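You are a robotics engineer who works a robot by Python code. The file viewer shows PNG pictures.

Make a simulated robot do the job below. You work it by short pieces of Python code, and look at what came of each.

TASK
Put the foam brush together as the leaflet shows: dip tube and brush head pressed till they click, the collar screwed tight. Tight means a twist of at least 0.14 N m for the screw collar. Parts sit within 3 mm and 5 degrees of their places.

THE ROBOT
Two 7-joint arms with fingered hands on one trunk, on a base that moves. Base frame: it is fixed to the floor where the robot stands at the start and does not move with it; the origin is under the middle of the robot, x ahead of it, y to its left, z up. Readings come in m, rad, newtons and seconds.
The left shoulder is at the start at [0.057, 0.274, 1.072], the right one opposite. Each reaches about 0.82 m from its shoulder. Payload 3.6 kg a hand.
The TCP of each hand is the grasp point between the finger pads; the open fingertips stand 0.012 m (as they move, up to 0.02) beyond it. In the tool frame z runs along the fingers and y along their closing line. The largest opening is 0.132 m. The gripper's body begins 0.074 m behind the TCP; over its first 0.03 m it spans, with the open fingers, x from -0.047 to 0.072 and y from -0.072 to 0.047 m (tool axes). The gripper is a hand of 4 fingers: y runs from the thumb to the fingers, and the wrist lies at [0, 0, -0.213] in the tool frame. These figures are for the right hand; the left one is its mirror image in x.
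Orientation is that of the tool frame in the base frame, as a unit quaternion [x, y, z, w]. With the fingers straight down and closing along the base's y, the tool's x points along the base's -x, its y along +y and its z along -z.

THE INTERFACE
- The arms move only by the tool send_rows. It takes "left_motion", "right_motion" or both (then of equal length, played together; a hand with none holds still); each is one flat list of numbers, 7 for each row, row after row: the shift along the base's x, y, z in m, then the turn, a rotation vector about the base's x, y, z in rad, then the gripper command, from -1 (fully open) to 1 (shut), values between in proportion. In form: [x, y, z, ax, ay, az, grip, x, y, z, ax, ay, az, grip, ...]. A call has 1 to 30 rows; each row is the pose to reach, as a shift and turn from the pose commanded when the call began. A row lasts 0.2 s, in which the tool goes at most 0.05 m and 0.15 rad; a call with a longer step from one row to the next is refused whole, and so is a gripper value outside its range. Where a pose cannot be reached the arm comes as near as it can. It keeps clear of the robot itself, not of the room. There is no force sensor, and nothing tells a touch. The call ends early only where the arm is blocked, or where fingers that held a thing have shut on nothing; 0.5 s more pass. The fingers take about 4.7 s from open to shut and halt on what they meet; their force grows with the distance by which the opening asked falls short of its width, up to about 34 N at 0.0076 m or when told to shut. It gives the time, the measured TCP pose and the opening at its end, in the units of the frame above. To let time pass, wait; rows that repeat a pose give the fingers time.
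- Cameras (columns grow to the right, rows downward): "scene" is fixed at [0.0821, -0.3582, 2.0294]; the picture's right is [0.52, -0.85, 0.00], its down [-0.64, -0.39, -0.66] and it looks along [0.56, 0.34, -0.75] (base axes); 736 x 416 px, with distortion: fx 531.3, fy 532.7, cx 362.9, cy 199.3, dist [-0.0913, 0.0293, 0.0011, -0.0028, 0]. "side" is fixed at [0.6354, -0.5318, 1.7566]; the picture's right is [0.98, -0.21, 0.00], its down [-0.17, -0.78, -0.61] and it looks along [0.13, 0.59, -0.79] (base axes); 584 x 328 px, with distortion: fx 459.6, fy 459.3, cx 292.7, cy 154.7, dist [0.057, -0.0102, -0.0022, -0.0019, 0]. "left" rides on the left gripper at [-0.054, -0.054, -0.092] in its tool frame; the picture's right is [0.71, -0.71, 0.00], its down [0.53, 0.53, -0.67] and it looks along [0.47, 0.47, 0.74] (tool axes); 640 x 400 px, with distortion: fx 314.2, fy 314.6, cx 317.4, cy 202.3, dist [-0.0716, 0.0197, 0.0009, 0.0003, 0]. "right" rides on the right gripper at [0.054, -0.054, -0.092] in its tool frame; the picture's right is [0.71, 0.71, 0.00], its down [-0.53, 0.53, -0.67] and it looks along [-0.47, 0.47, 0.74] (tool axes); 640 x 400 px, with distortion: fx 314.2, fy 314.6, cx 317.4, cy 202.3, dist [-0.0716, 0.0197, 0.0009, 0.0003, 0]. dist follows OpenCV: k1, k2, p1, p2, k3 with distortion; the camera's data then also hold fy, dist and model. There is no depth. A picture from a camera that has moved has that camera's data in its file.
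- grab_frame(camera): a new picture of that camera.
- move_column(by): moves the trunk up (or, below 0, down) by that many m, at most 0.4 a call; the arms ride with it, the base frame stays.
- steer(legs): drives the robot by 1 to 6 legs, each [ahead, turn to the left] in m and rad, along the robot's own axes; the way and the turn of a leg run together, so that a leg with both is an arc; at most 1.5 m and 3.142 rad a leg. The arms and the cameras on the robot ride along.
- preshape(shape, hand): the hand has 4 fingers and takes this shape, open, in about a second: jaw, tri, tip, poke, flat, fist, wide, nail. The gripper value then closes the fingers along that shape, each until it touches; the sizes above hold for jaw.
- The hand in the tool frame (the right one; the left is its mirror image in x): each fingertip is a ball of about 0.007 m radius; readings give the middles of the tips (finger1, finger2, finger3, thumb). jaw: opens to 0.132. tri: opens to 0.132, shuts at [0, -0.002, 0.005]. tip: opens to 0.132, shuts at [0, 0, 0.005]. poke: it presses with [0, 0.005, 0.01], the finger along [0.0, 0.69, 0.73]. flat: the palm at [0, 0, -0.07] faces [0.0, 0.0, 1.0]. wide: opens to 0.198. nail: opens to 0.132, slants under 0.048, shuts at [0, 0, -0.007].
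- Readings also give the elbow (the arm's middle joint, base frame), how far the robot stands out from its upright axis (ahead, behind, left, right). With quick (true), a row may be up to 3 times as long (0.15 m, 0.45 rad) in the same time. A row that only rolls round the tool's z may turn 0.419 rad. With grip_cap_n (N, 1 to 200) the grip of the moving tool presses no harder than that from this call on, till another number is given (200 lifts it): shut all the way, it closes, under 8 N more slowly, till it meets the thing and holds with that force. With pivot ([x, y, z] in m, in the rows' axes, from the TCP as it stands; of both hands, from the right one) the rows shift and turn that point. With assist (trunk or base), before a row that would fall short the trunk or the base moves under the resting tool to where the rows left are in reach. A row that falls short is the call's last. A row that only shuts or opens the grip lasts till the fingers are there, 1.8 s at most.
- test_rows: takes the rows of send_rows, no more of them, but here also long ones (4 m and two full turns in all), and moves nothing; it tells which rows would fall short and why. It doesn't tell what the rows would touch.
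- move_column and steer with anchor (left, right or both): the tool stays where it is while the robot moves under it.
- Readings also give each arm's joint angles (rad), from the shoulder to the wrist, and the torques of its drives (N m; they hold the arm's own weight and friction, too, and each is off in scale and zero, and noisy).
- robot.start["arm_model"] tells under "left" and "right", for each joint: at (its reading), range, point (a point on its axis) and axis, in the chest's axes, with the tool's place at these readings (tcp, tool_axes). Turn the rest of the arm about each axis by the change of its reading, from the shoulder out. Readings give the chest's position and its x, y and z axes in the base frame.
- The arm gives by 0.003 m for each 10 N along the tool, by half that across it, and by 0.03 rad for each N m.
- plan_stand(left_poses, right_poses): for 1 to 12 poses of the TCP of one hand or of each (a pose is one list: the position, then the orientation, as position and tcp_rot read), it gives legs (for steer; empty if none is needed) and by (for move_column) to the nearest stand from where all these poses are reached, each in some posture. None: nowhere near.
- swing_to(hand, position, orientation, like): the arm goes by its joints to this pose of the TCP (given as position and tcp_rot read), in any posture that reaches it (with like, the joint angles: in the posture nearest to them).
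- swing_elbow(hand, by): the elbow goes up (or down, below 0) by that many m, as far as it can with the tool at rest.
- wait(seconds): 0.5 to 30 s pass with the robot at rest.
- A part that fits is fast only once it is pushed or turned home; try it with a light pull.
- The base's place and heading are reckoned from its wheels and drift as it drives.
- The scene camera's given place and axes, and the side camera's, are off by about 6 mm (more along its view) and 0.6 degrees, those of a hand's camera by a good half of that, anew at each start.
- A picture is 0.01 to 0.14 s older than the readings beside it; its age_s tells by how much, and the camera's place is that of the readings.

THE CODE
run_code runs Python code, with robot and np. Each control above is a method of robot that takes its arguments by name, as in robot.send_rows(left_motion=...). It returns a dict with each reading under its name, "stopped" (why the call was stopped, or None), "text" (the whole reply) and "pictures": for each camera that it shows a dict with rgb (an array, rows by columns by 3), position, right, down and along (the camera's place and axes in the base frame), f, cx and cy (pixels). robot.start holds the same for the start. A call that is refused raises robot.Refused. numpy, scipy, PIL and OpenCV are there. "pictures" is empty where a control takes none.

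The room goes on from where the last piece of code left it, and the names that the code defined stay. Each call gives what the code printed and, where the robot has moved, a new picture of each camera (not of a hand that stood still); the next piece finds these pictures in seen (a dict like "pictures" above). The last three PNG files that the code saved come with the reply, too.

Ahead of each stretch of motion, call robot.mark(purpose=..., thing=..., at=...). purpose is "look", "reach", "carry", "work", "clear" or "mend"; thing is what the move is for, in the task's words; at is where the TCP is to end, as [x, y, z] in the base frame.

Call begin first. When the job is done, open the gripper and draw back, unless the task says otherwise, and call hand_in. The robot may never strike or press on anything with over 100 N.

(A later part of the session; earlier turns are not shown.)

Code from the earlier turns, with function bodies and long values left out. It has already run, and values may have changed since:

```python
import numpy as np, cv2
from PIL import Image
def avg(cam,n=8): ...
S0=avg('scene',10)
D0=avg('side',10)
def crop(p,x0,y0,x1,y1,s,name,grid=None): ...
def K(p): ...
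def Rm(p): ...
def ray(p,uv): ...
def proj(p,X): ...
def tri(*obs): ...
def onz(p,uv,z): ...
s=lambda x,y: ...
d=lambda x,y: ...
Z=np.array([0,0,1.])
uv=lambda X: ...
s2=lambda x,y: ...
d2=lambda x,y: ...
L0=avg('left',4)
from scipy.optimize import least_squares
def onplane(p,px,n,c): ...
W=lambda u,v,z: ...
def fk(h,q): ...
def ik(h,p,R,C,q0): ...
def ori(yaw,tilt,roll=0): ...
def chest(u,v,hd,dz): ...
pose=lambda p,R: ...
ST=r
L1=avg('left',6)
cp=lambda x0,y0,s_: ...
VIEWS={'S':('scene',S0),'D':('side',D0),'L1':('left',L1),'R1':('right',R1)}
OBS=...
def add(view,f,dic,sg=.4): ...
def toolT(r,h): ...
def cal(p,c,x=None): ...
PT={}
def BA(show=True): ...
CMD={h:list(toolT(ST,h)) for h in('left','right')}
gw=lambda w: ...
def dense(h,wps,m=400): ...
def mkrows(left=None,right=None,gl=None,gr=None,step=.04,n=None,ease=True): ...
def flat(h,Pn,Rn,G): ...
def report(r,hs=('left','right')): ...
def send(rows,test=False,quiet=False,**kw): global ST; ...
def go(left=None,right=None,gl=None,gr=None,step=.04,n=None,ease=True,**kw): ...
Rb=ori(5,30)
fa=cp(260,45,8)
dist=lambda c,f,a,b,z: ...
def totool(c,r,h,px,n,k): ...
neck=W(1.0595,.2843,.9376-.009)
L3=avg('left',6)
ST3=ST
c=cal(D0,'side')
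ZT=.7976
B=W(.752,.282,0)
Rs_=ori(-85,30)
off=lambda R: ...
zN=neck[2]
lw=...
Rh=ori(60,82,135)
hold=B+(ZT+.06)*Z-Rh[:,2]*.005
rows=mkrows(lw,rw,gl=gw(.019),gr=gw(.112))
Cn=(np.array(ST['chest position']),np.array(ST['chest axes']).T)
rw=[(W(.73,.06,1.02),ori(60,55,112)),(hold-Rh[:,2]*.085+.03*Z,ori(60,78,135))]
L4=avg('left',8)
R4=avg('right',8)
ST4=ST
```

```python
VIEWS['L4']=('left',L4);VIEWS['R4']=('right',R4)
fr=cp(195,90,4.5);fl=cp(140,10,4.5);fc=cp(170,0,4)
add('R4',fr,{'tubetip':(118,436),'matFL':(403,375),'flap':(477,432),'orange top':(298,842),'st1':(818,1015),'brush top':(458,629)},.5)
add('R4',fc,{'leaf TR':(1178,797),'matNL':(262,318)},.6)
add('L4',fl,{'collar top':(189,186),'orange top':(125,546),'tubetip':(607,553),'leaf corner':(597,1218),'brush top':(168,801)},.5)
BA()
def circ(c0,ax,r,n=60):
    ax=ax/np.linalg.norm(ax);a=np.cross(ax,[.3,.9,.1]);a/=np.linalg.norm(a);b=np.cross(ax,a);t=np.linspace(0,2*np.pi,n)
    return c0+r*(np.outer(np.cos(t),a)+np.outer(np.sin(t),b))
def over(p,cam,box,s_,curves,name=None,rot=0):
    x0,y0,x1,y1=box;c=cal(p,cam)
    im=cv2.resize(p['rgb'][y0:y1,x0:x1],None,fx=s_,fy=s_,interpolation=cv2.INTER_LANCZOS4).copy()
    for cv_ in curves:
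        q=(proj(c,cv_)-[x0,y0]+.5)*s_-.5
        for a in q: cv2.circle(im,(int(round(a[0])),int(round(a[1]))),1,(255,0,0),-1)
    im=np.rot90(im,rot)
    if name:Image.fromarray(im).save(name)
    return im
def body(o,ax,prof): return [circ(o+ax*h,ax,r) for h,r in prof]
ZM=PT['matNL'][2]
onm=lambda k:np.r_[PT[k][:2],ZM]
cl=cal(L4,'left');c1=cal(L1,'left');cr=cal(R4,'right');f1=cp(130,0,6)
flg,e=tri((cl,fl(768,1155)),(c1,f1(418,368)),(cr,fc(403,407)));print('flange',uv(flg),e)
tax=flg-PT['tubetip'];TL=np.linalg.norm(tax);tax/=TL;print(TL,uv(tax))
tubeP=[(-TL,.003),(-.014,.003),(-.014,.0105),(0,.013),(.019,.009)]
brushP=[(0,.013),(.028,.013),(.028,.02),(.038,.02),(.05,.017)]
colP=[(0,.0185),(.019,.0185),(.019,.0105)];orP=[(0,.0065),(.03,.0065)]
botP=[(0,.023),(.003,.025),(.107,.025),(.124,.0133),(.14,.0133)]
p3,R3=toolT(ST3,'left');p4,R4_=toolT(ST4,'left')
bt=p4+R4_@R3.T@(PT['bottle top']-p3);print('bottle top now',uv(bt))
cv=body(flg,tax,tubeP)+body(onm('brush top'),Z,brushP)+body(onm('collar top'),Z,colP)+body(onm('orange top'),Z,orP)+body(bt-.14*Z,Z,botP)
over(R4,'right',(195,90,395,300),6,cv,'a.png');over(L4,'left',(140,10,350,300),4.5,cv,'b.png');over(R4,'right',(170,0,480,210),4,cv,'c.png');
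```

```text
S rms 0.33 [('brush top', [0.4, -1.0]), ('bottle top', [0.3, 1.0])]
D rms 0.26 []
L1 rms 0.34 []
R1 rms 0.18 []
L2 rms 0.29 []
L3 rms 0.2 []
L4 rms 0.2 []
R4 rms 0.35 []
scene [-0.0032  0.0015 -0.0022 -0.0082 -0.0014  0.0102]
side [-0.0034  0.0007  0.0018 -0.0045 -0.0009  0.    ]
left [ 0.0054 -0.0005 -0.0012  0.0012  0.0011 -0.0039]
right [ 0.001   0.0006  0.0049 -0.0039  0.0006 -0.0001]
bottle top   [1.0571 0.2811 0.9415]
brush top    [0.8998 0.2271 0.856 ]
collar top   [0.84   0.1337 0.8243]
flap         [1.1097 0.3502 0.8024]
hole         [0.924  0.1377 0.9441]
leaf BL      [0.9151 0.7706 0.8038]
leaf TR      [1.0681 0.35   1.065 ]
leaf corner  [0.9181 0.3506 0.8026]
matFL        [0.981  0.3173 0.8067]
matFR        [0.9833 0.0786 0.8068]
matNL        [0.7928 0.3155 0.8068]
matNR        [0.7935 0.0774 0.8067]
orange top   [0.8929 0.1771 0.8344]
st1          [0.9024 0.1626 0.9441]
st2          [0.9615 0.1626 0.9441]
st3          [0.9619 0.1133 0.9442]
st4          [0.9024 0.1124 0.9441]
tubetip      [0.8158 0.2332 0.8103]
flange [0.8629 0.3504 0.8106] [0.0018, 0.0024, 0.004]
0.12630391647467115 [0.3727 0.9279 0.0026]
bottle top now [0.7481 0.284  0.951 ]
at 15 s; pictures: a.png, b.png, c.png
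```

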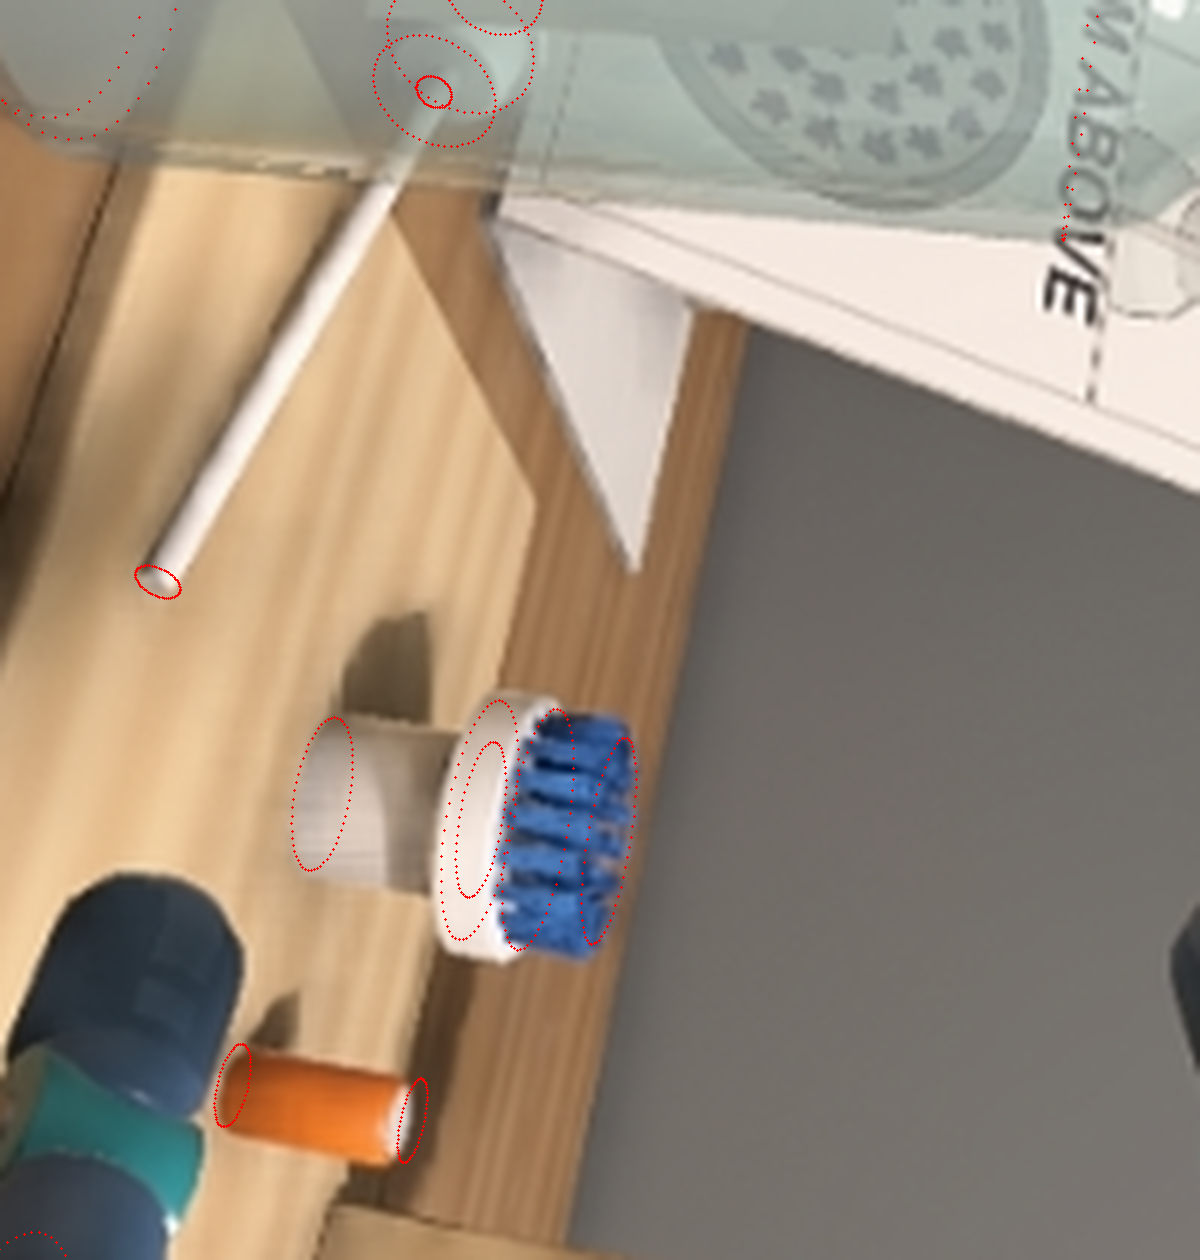

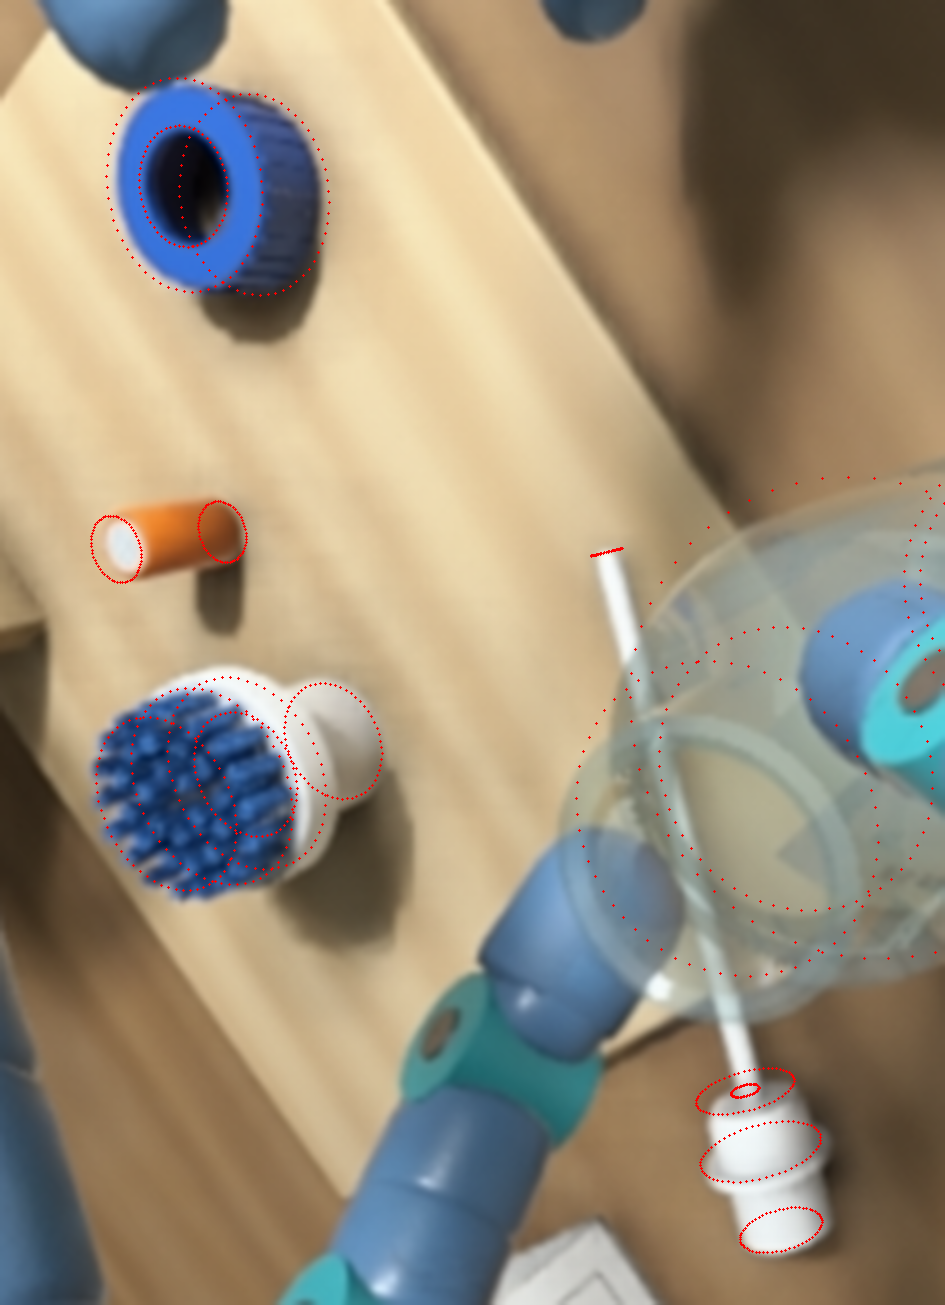

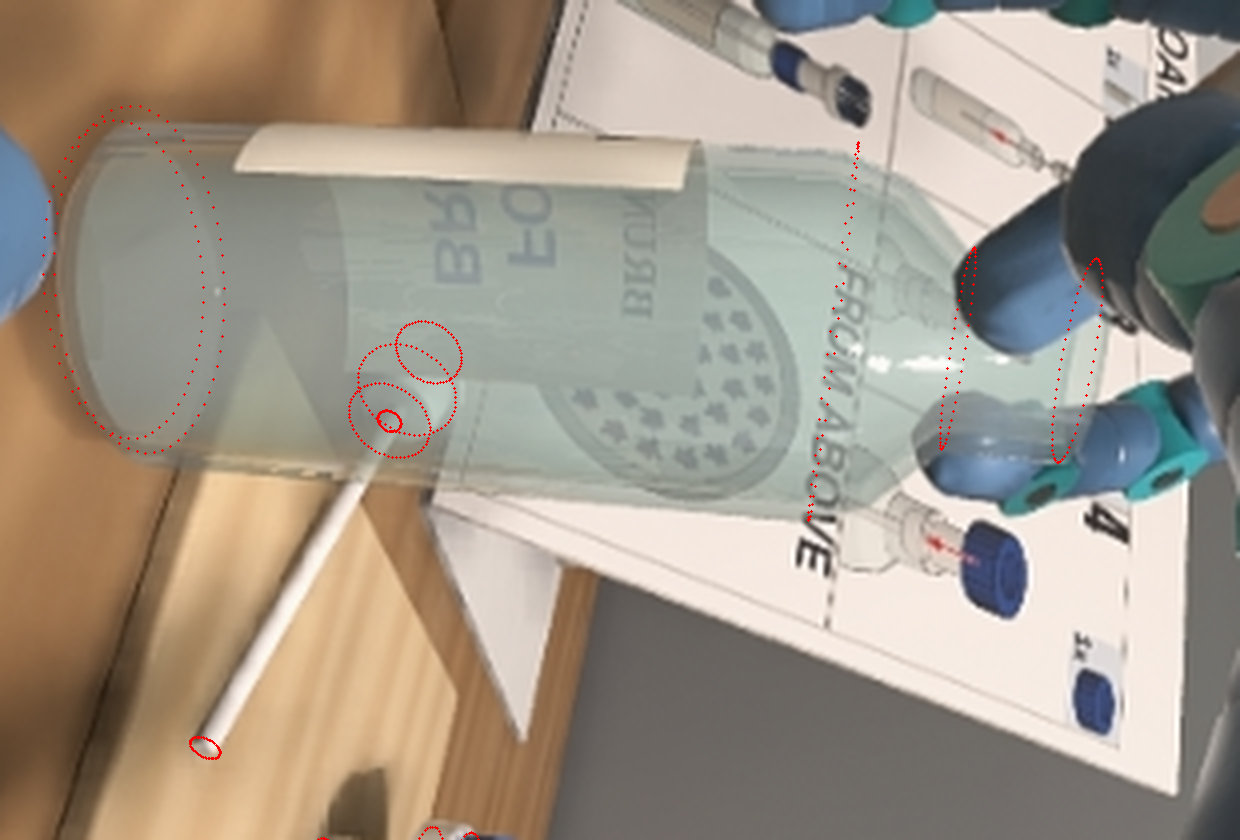

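```python
def balls(r,cam,p,hs=('left','right'),rad=.0072):
    c=cal(p,cam);out=[]
    for h in hs:
        p0,R=toolT(r,h)
        for t in r[h+'_fingertips']:
            X=p0+R@np.array(t)
            if (X-c['position'])@c['along']>.03 and np.linalg.norm(X-c['position'])<2*((X-c['position'])@c['along']): out.append(circ(X,X-c['position'],rad,30))
    return out
over(L4,'left',(0,0,450,260),3,balls(ST4,'left',L4),'a.png')
over(R4,'right',(80,0,560,300),3,balls(ST4,'right',R4),'b.png')
over(L0,'left',(60,0,540,300),3,balls(robot.start,'left',L0,['left']),'c.png')
for h,p in(('left',L4),('right',R4)):
    p0,R=toolT(ST4,h);print(R.T@(p['position']-p0),R.T@Rm(p))
```

```text
[-0.0544 -0.0538 -0.0924] [[ 0.7076  0.5263  0.4715]
 [-0.7066  0.5275  0.4716]
 [-0.0005 -0.6668  0.7452]]
[ 0.054  -0.0533 -0.0919] [[ 0.7087 -0.5241 -0.4721]
 [ 0.7056  0.5246  0.4765]
 [-0.0021 -0.6708  0.7415]]
at 15 s; pictures: a.png, b.png, c.png
```

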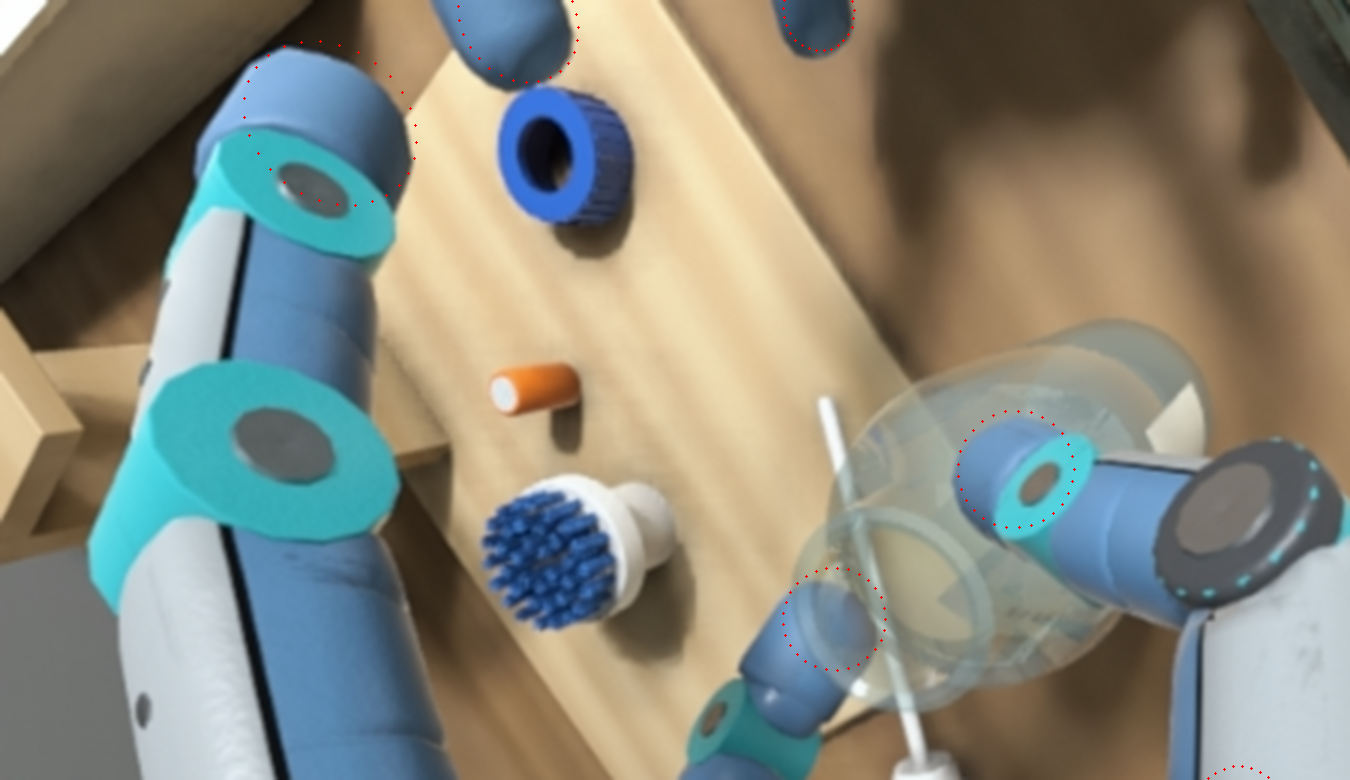

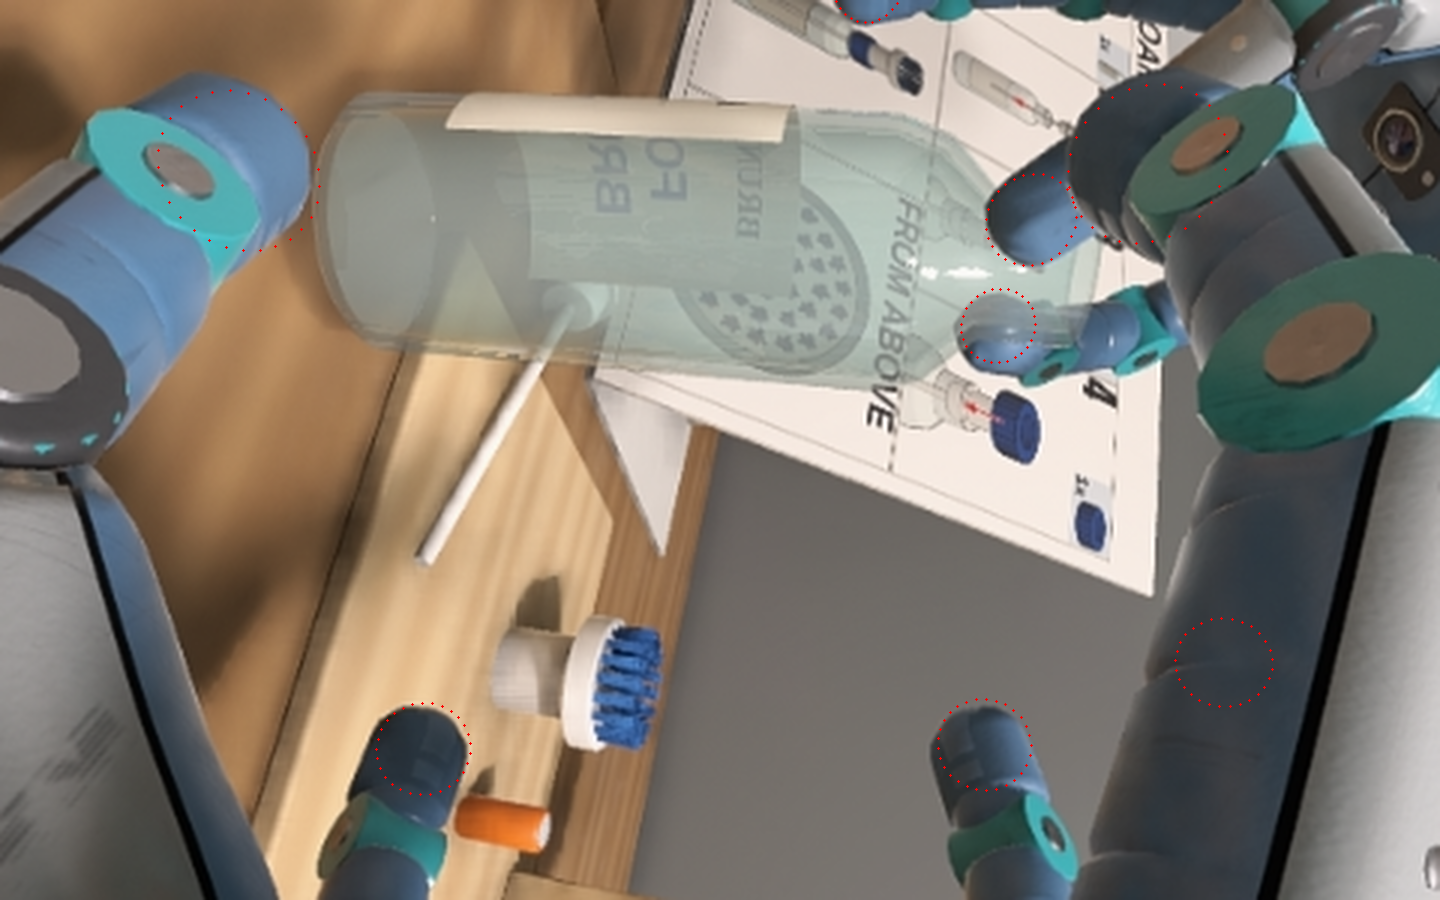

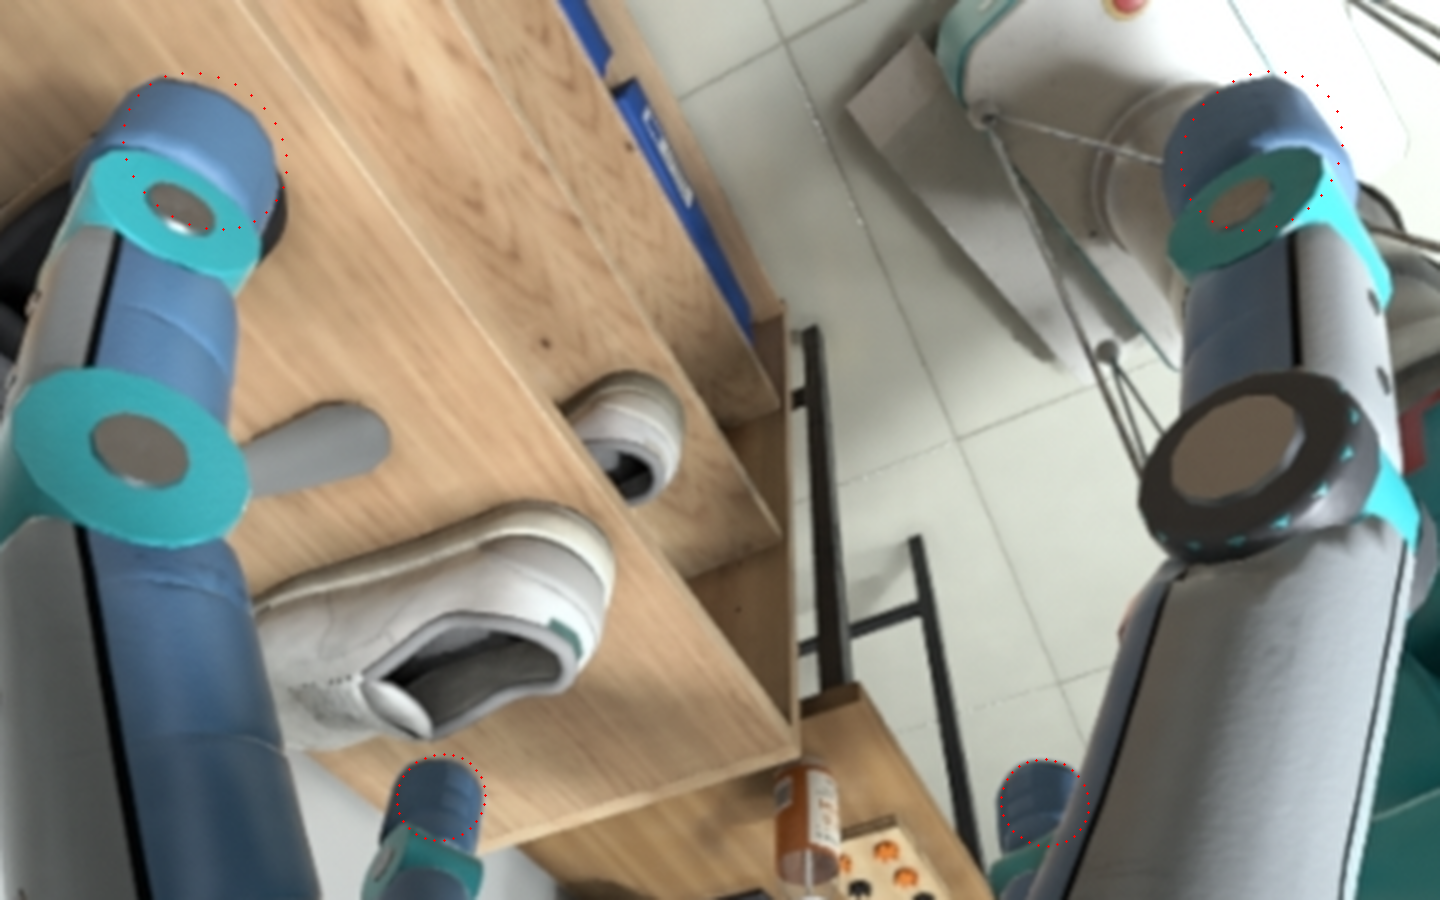

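```python
ZT=.801
B=W(.7495,.2835,0)
Rh=ori(60,85,135);hold=B+(ZT+.06)*Z-Rh[:,2]*.002
pl=CMD['left'][0]-.011*Z
r=go([(pl,Rs_)],[(hold-Rh[:,2]*.035+.006*Z,Rh),(hold,Rh)],step=.025)
R5=avg('right',4);L5=avg('left',4)
cv=body(B+ZT*Z,Z,botP)
over(R5,'right',(60,0,640,330),2.2,cv+balls(ST,'right',R5),'a.png');over(L5,'left',(150,0,500,260),3.5,cv+balls(ST,'left',L5),'b.png');
```

```text
t 16.5 stopped None chest [0.3651, -0.056, 1.0464]
left uvz [0.7504 0.2831 0.9333] err mm [-1.4 -1.4  1.4] rot err [0.003 0.001 0.001] w 0.0242 
  q [1.431, 1.452, -1.162, 2.11, -1.094, 1.101, -2.149] tau [9.59, 4.01, 4.03, -1.0, -0.07, -0.42, 0.11] elbow [0.55 0.61 1.12] 
  tips [[-0.0772, 0.0002, 0.0026], [0.0002, 0.0166, 0.0051], [0.0758, -0.0005, 0.0028], [0.0, -0.0181, 0.0056]]
right uvz [0.748  0.2815 0.864 ] err mm [-0.5 -0.2  2.8] rot err [-0.003 -0.     0.002] w 0.1121 
  q [1.084, 0.188, -1.344, 1.763, -0.37, -0.705, 2.157] tau [11.13, 0.17, 5.11, 2.8, -0.29, 0.08, -0.07] elbow [ 0.66 -0.19  0.89] 
  tips [[0.0621, -0.0001, 0.0062], [0.0006, 0.0631, 0.0068], [-0.0622, 0.0002, 0.0059], [-0.0002, -0.0619, 0.005]]
at 16 s; pictures: scene, right, left, side, a.png, b.png
```

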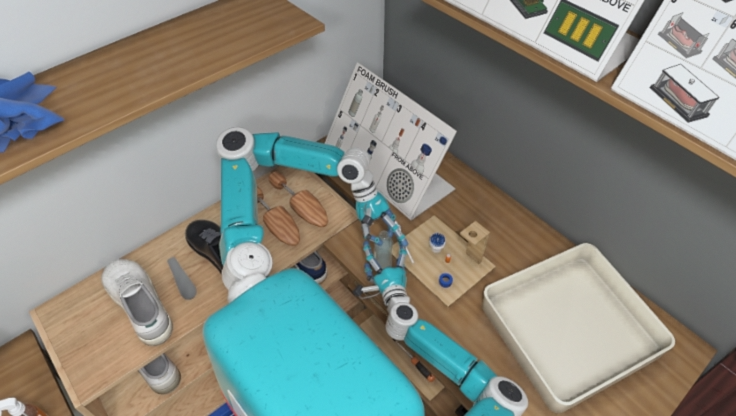

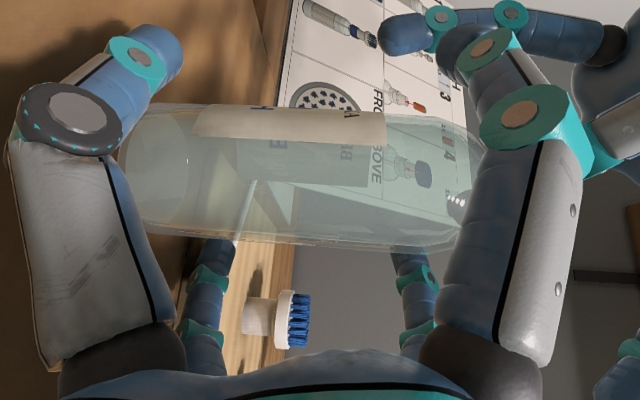

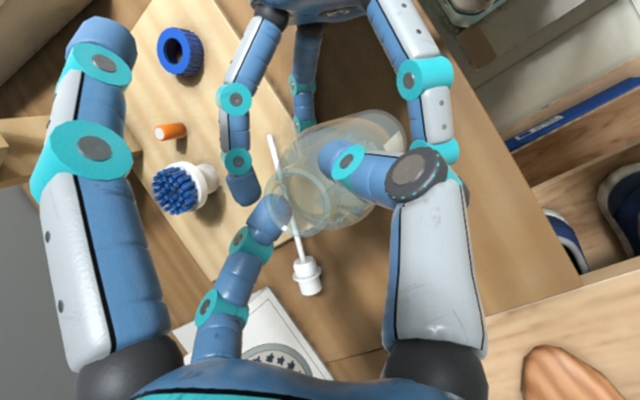

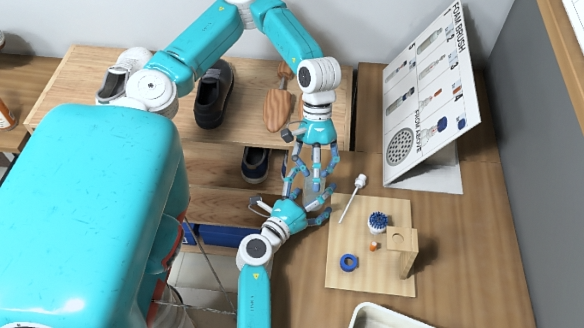

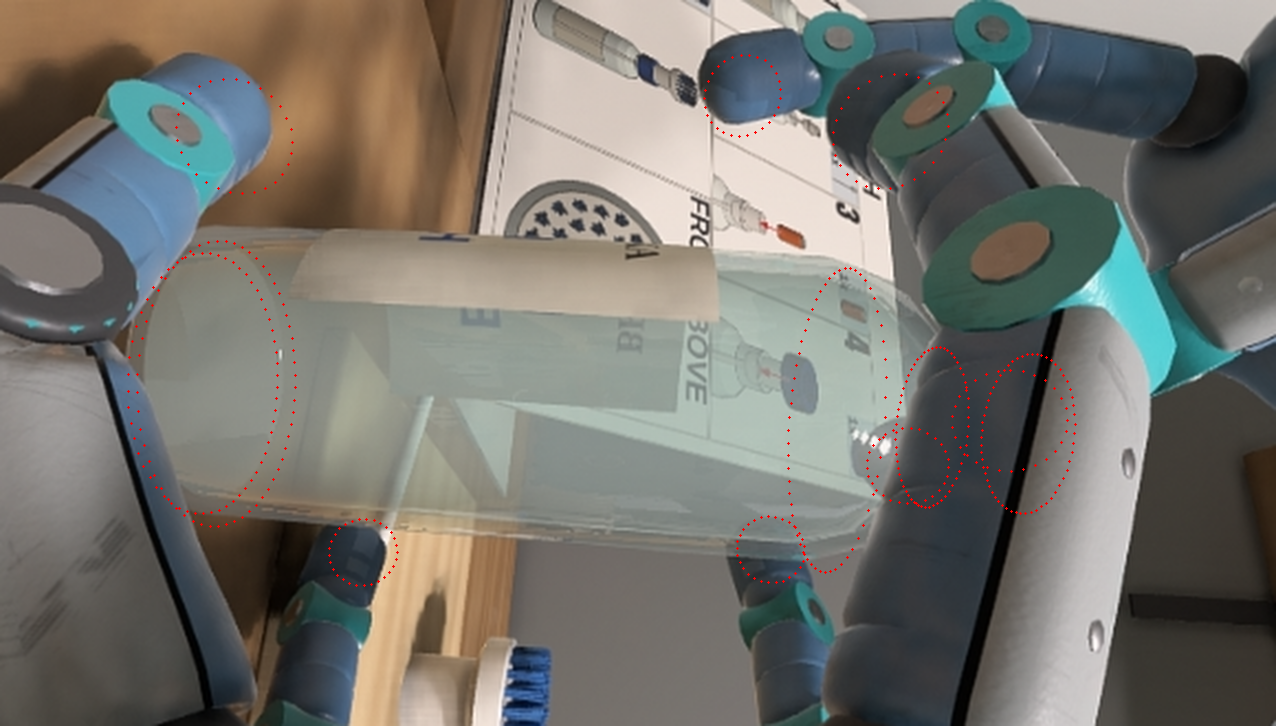

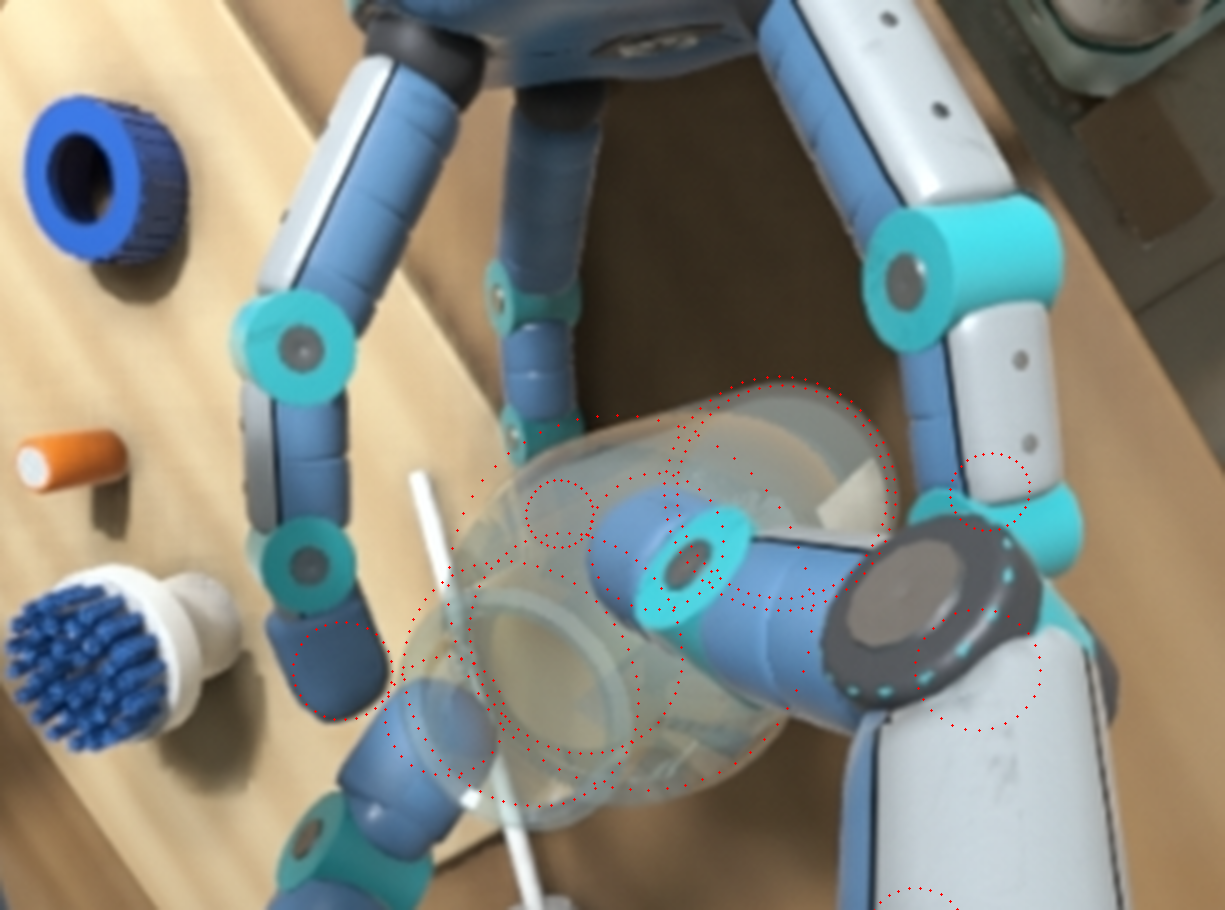

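```python
robot.mark(purpose="reach",thing="bottle",at=list(map(float,hold)))
r=go([tuple(CMD['left'])],[tuple(CMD['right'])],gl=gw(.046),gr=1.,n=1,grip_cap_n=20)
```

```text
t 19.6 stopped None chest [0.3651, -0.0559, 1.0464]
left uvz [0.7503 0.2833 0.9334] err mm [-1.5 -1.2  1.5] rot err [0.003 0.001 0.001] w 0.0471 
  q [1.431, 1.452, -1.162, 2.11, -1.093, 1.101, -2.149] tau [10.01, 3.65, 4.14, -1.29, 0.05, -0.3, 0.07] elbow [0.55 0.61 1.12] 
  tips [[-0.0931, 0.0, -0.0064], [0.0, 0.0299, 0.0055], [0.0953, -0.0001, -0.0078], [0.0004, -0.0302, 0.0053]]
right uvz [0.7477 0.2816 0.8641] err mm [-0.8 -0.2  2.9] rot err [-0.006 -0.005  0.002] w 0.0626 
  q [1.084, 0.188, -1.346, 1.765, -0.37, -0.705, 2.157] tau [11.14, 0.46, 5.23, 3.14, -0.17, 0.03, -0.04] elbow [ 0.66 -0.19  0.89] 
  tips [[0.0355, -0.0004, 0.0036], [0.0, 0.035, 0.0049], [-0.037, 0.0007, 0.0053], [0.0001, -0.0381, 0.0042]]
at 20 s; pictures: scene, right, left, side
```

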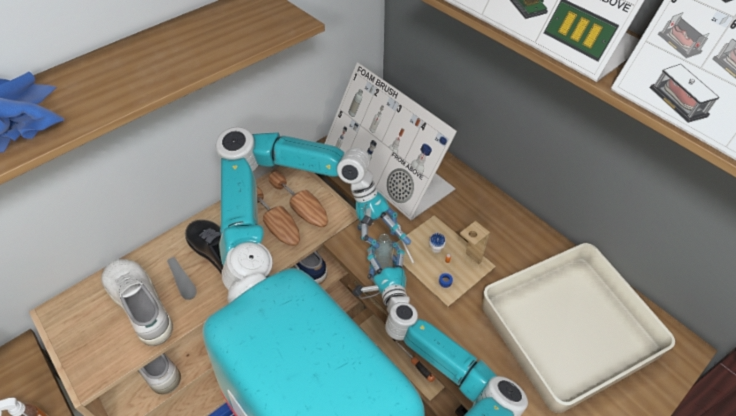

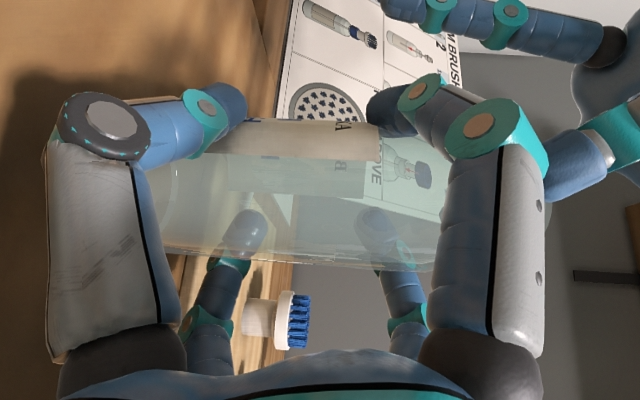

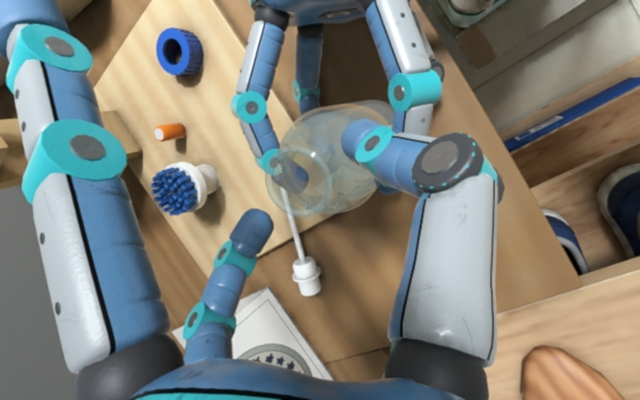

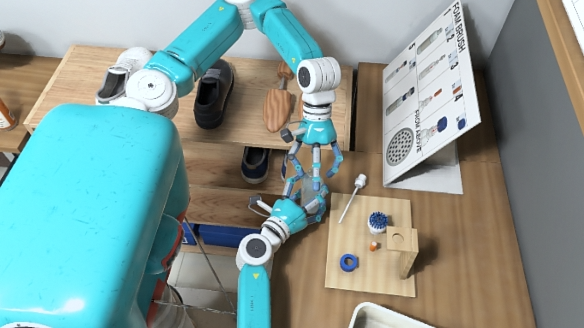

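```python
R6=avg('right',8);L6=avg('left',8);ST6=ST;D6=avg('side',6);S6=avg('scene',6)
B=W(.7495,.2835,0)-.012*W(.5,.866,0)
cv=body(B+ZT*Z,Z,botP)
over(R6,'right',(120,70,600,300),2.8,cv+balls(ST,'right',R6,['right']),'a.png');over(L6,'left',(240,80,420,230),7,cv,'b.png');crop(L6,240,80,420,230,7,'c.png')
```

```text
at 20 s; pictures: a.png, b.png, c.png
```

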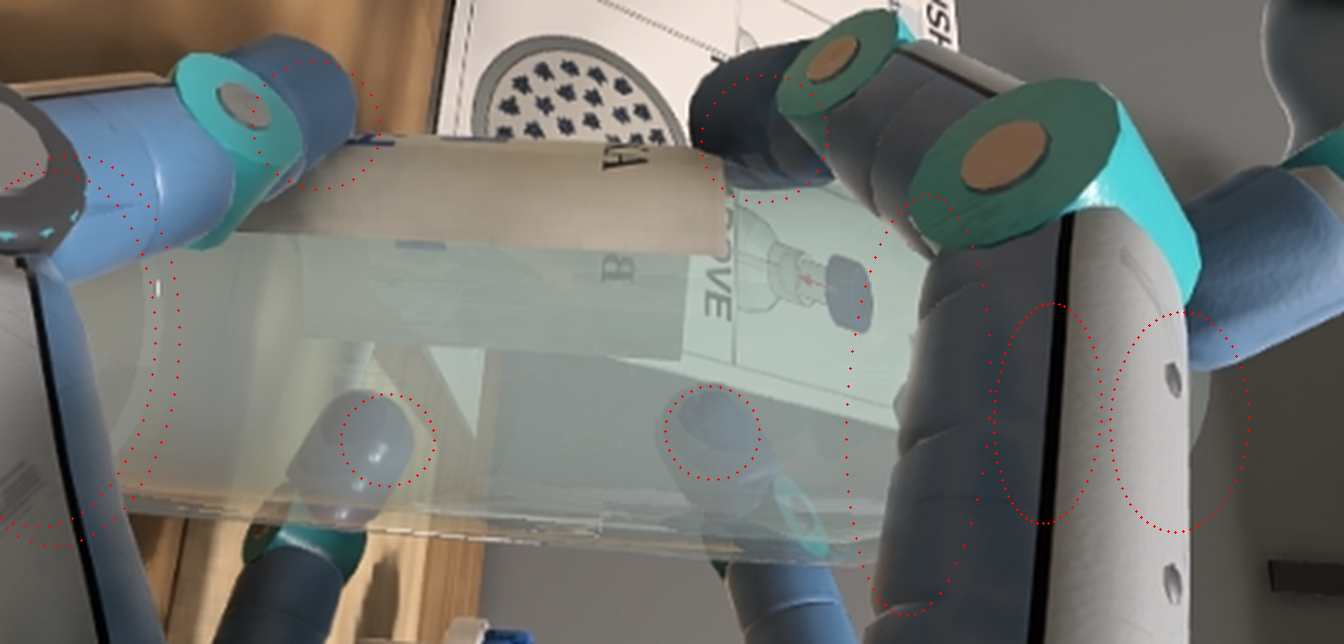

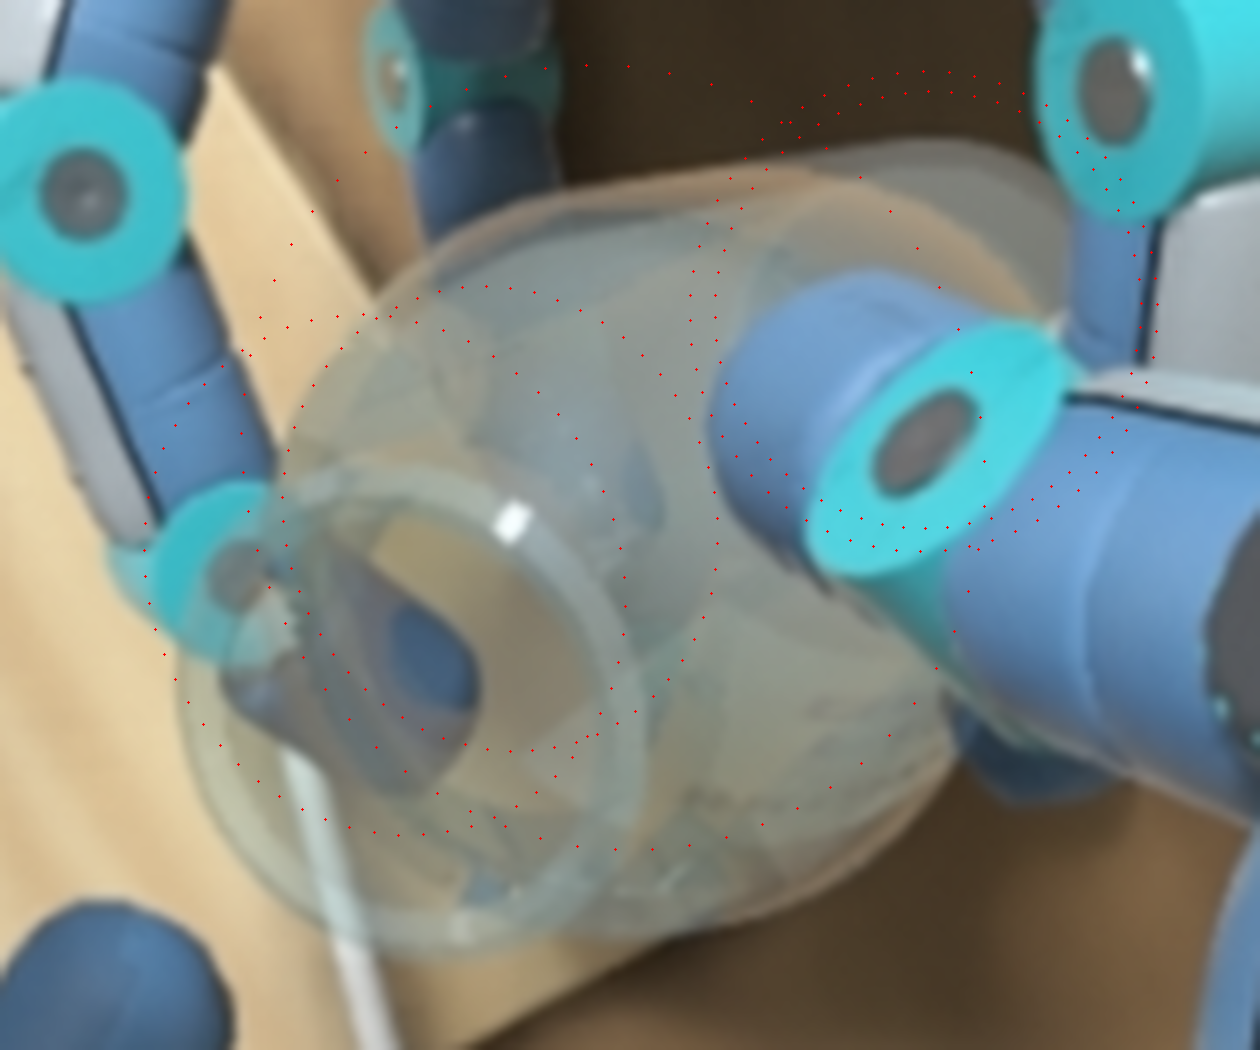

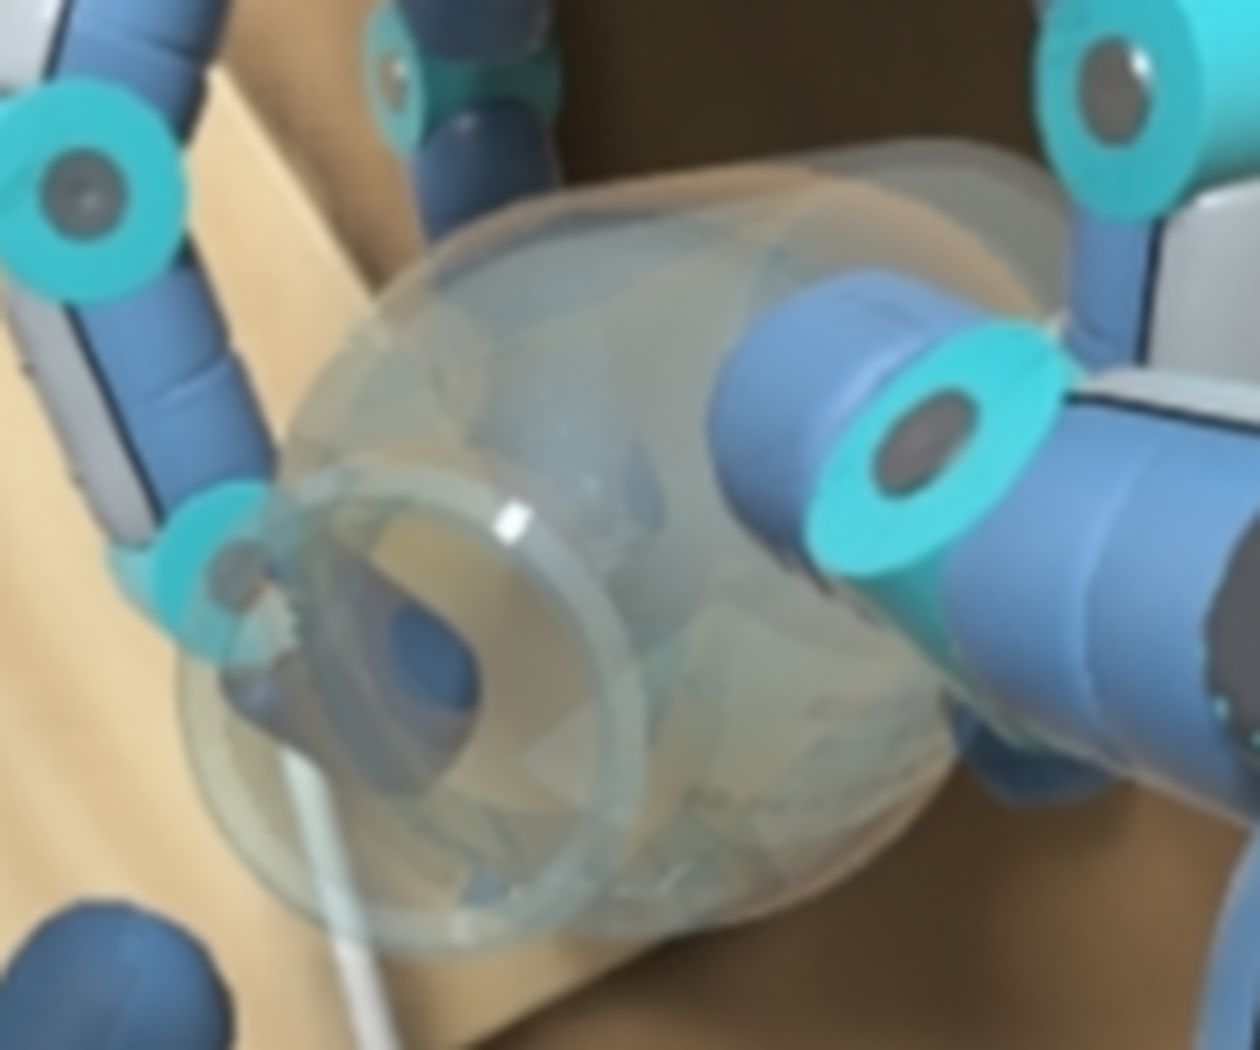

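```python
def rline(c,px,o,a):
    p,dd=ray(c,px);n=np.cross(dd,a);return abs((p-o)@n)/np.linalg.norm(n)
def rcirc(c,px,o,a):
    p,dd=ray(c,px);X=p+dd*((o-p)@a)/(dd@a);return np.linalg.norm(X-o)
cl=cal(L6,'left');cr=cal(R6,'right');f6=cp(240,80,7);g6=cp(120,70,2.8)
mo=[f6(*a) for a in[(178,690),(200,790),(260,885),(350,942),(450,958),(550,925),(620,850),(650,740),(625,630),(560,532),(460,472),(370,460)]]
sl=[f6(*a) for a in[(620,182),(780,160),(880,143)]]
sr=[g6(*a) for a in[(380,134),(520,139),(680,147),(140,511),(400,533),(600,550),(850,571)]]
def f(x):
    o=W(x[0],x[1],x[2]);a=W(x[3],x[4],1);a/=np.linalg.norm(a)
    return np.r_[[rcirc(cl,p,o,a)-x[5] for p in mo],[rline(cl,p,o,a)-x[6] for p in sl],[rline(cr,p,o,a)-x[6] for p in sr],(rcirc(cr,g6(1211,385),o,a)-x[5])*.3,(x[2]-.9415)*.3]*1e3
r_=least_squares(f,[.747,.279,.9415,0,0,.0133,.024]);print(r_.x,r_.fun.round(1))
MO=W(*r_.x[:3]);BAX=W(r_.x[3],r_.x[4],1);BAX/=np.linalg.norm(BAX)
im1=over(L6,'left',(280,240,335,305),12,[]);im2=over(L1,'left',(170,30,225,95),12,[])
Image.fromarray(np.hstack([im1,im2])).save('a.png')
```

```text
[ 0.7469  0.2795  0.9402 -0.0087 -0.0004  0.0133  0.0257] [-0.2 -0.1  0.2  0.  -0.  -0.1 -0.   0.1 -0.   0.1  0.   0.  -0.5 -0.3
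  0.3  0.   0.  -0.1 -0.1 -0.1  0.1  0.5  0.  -0.4]
at 20 s; pictures: a.png
```

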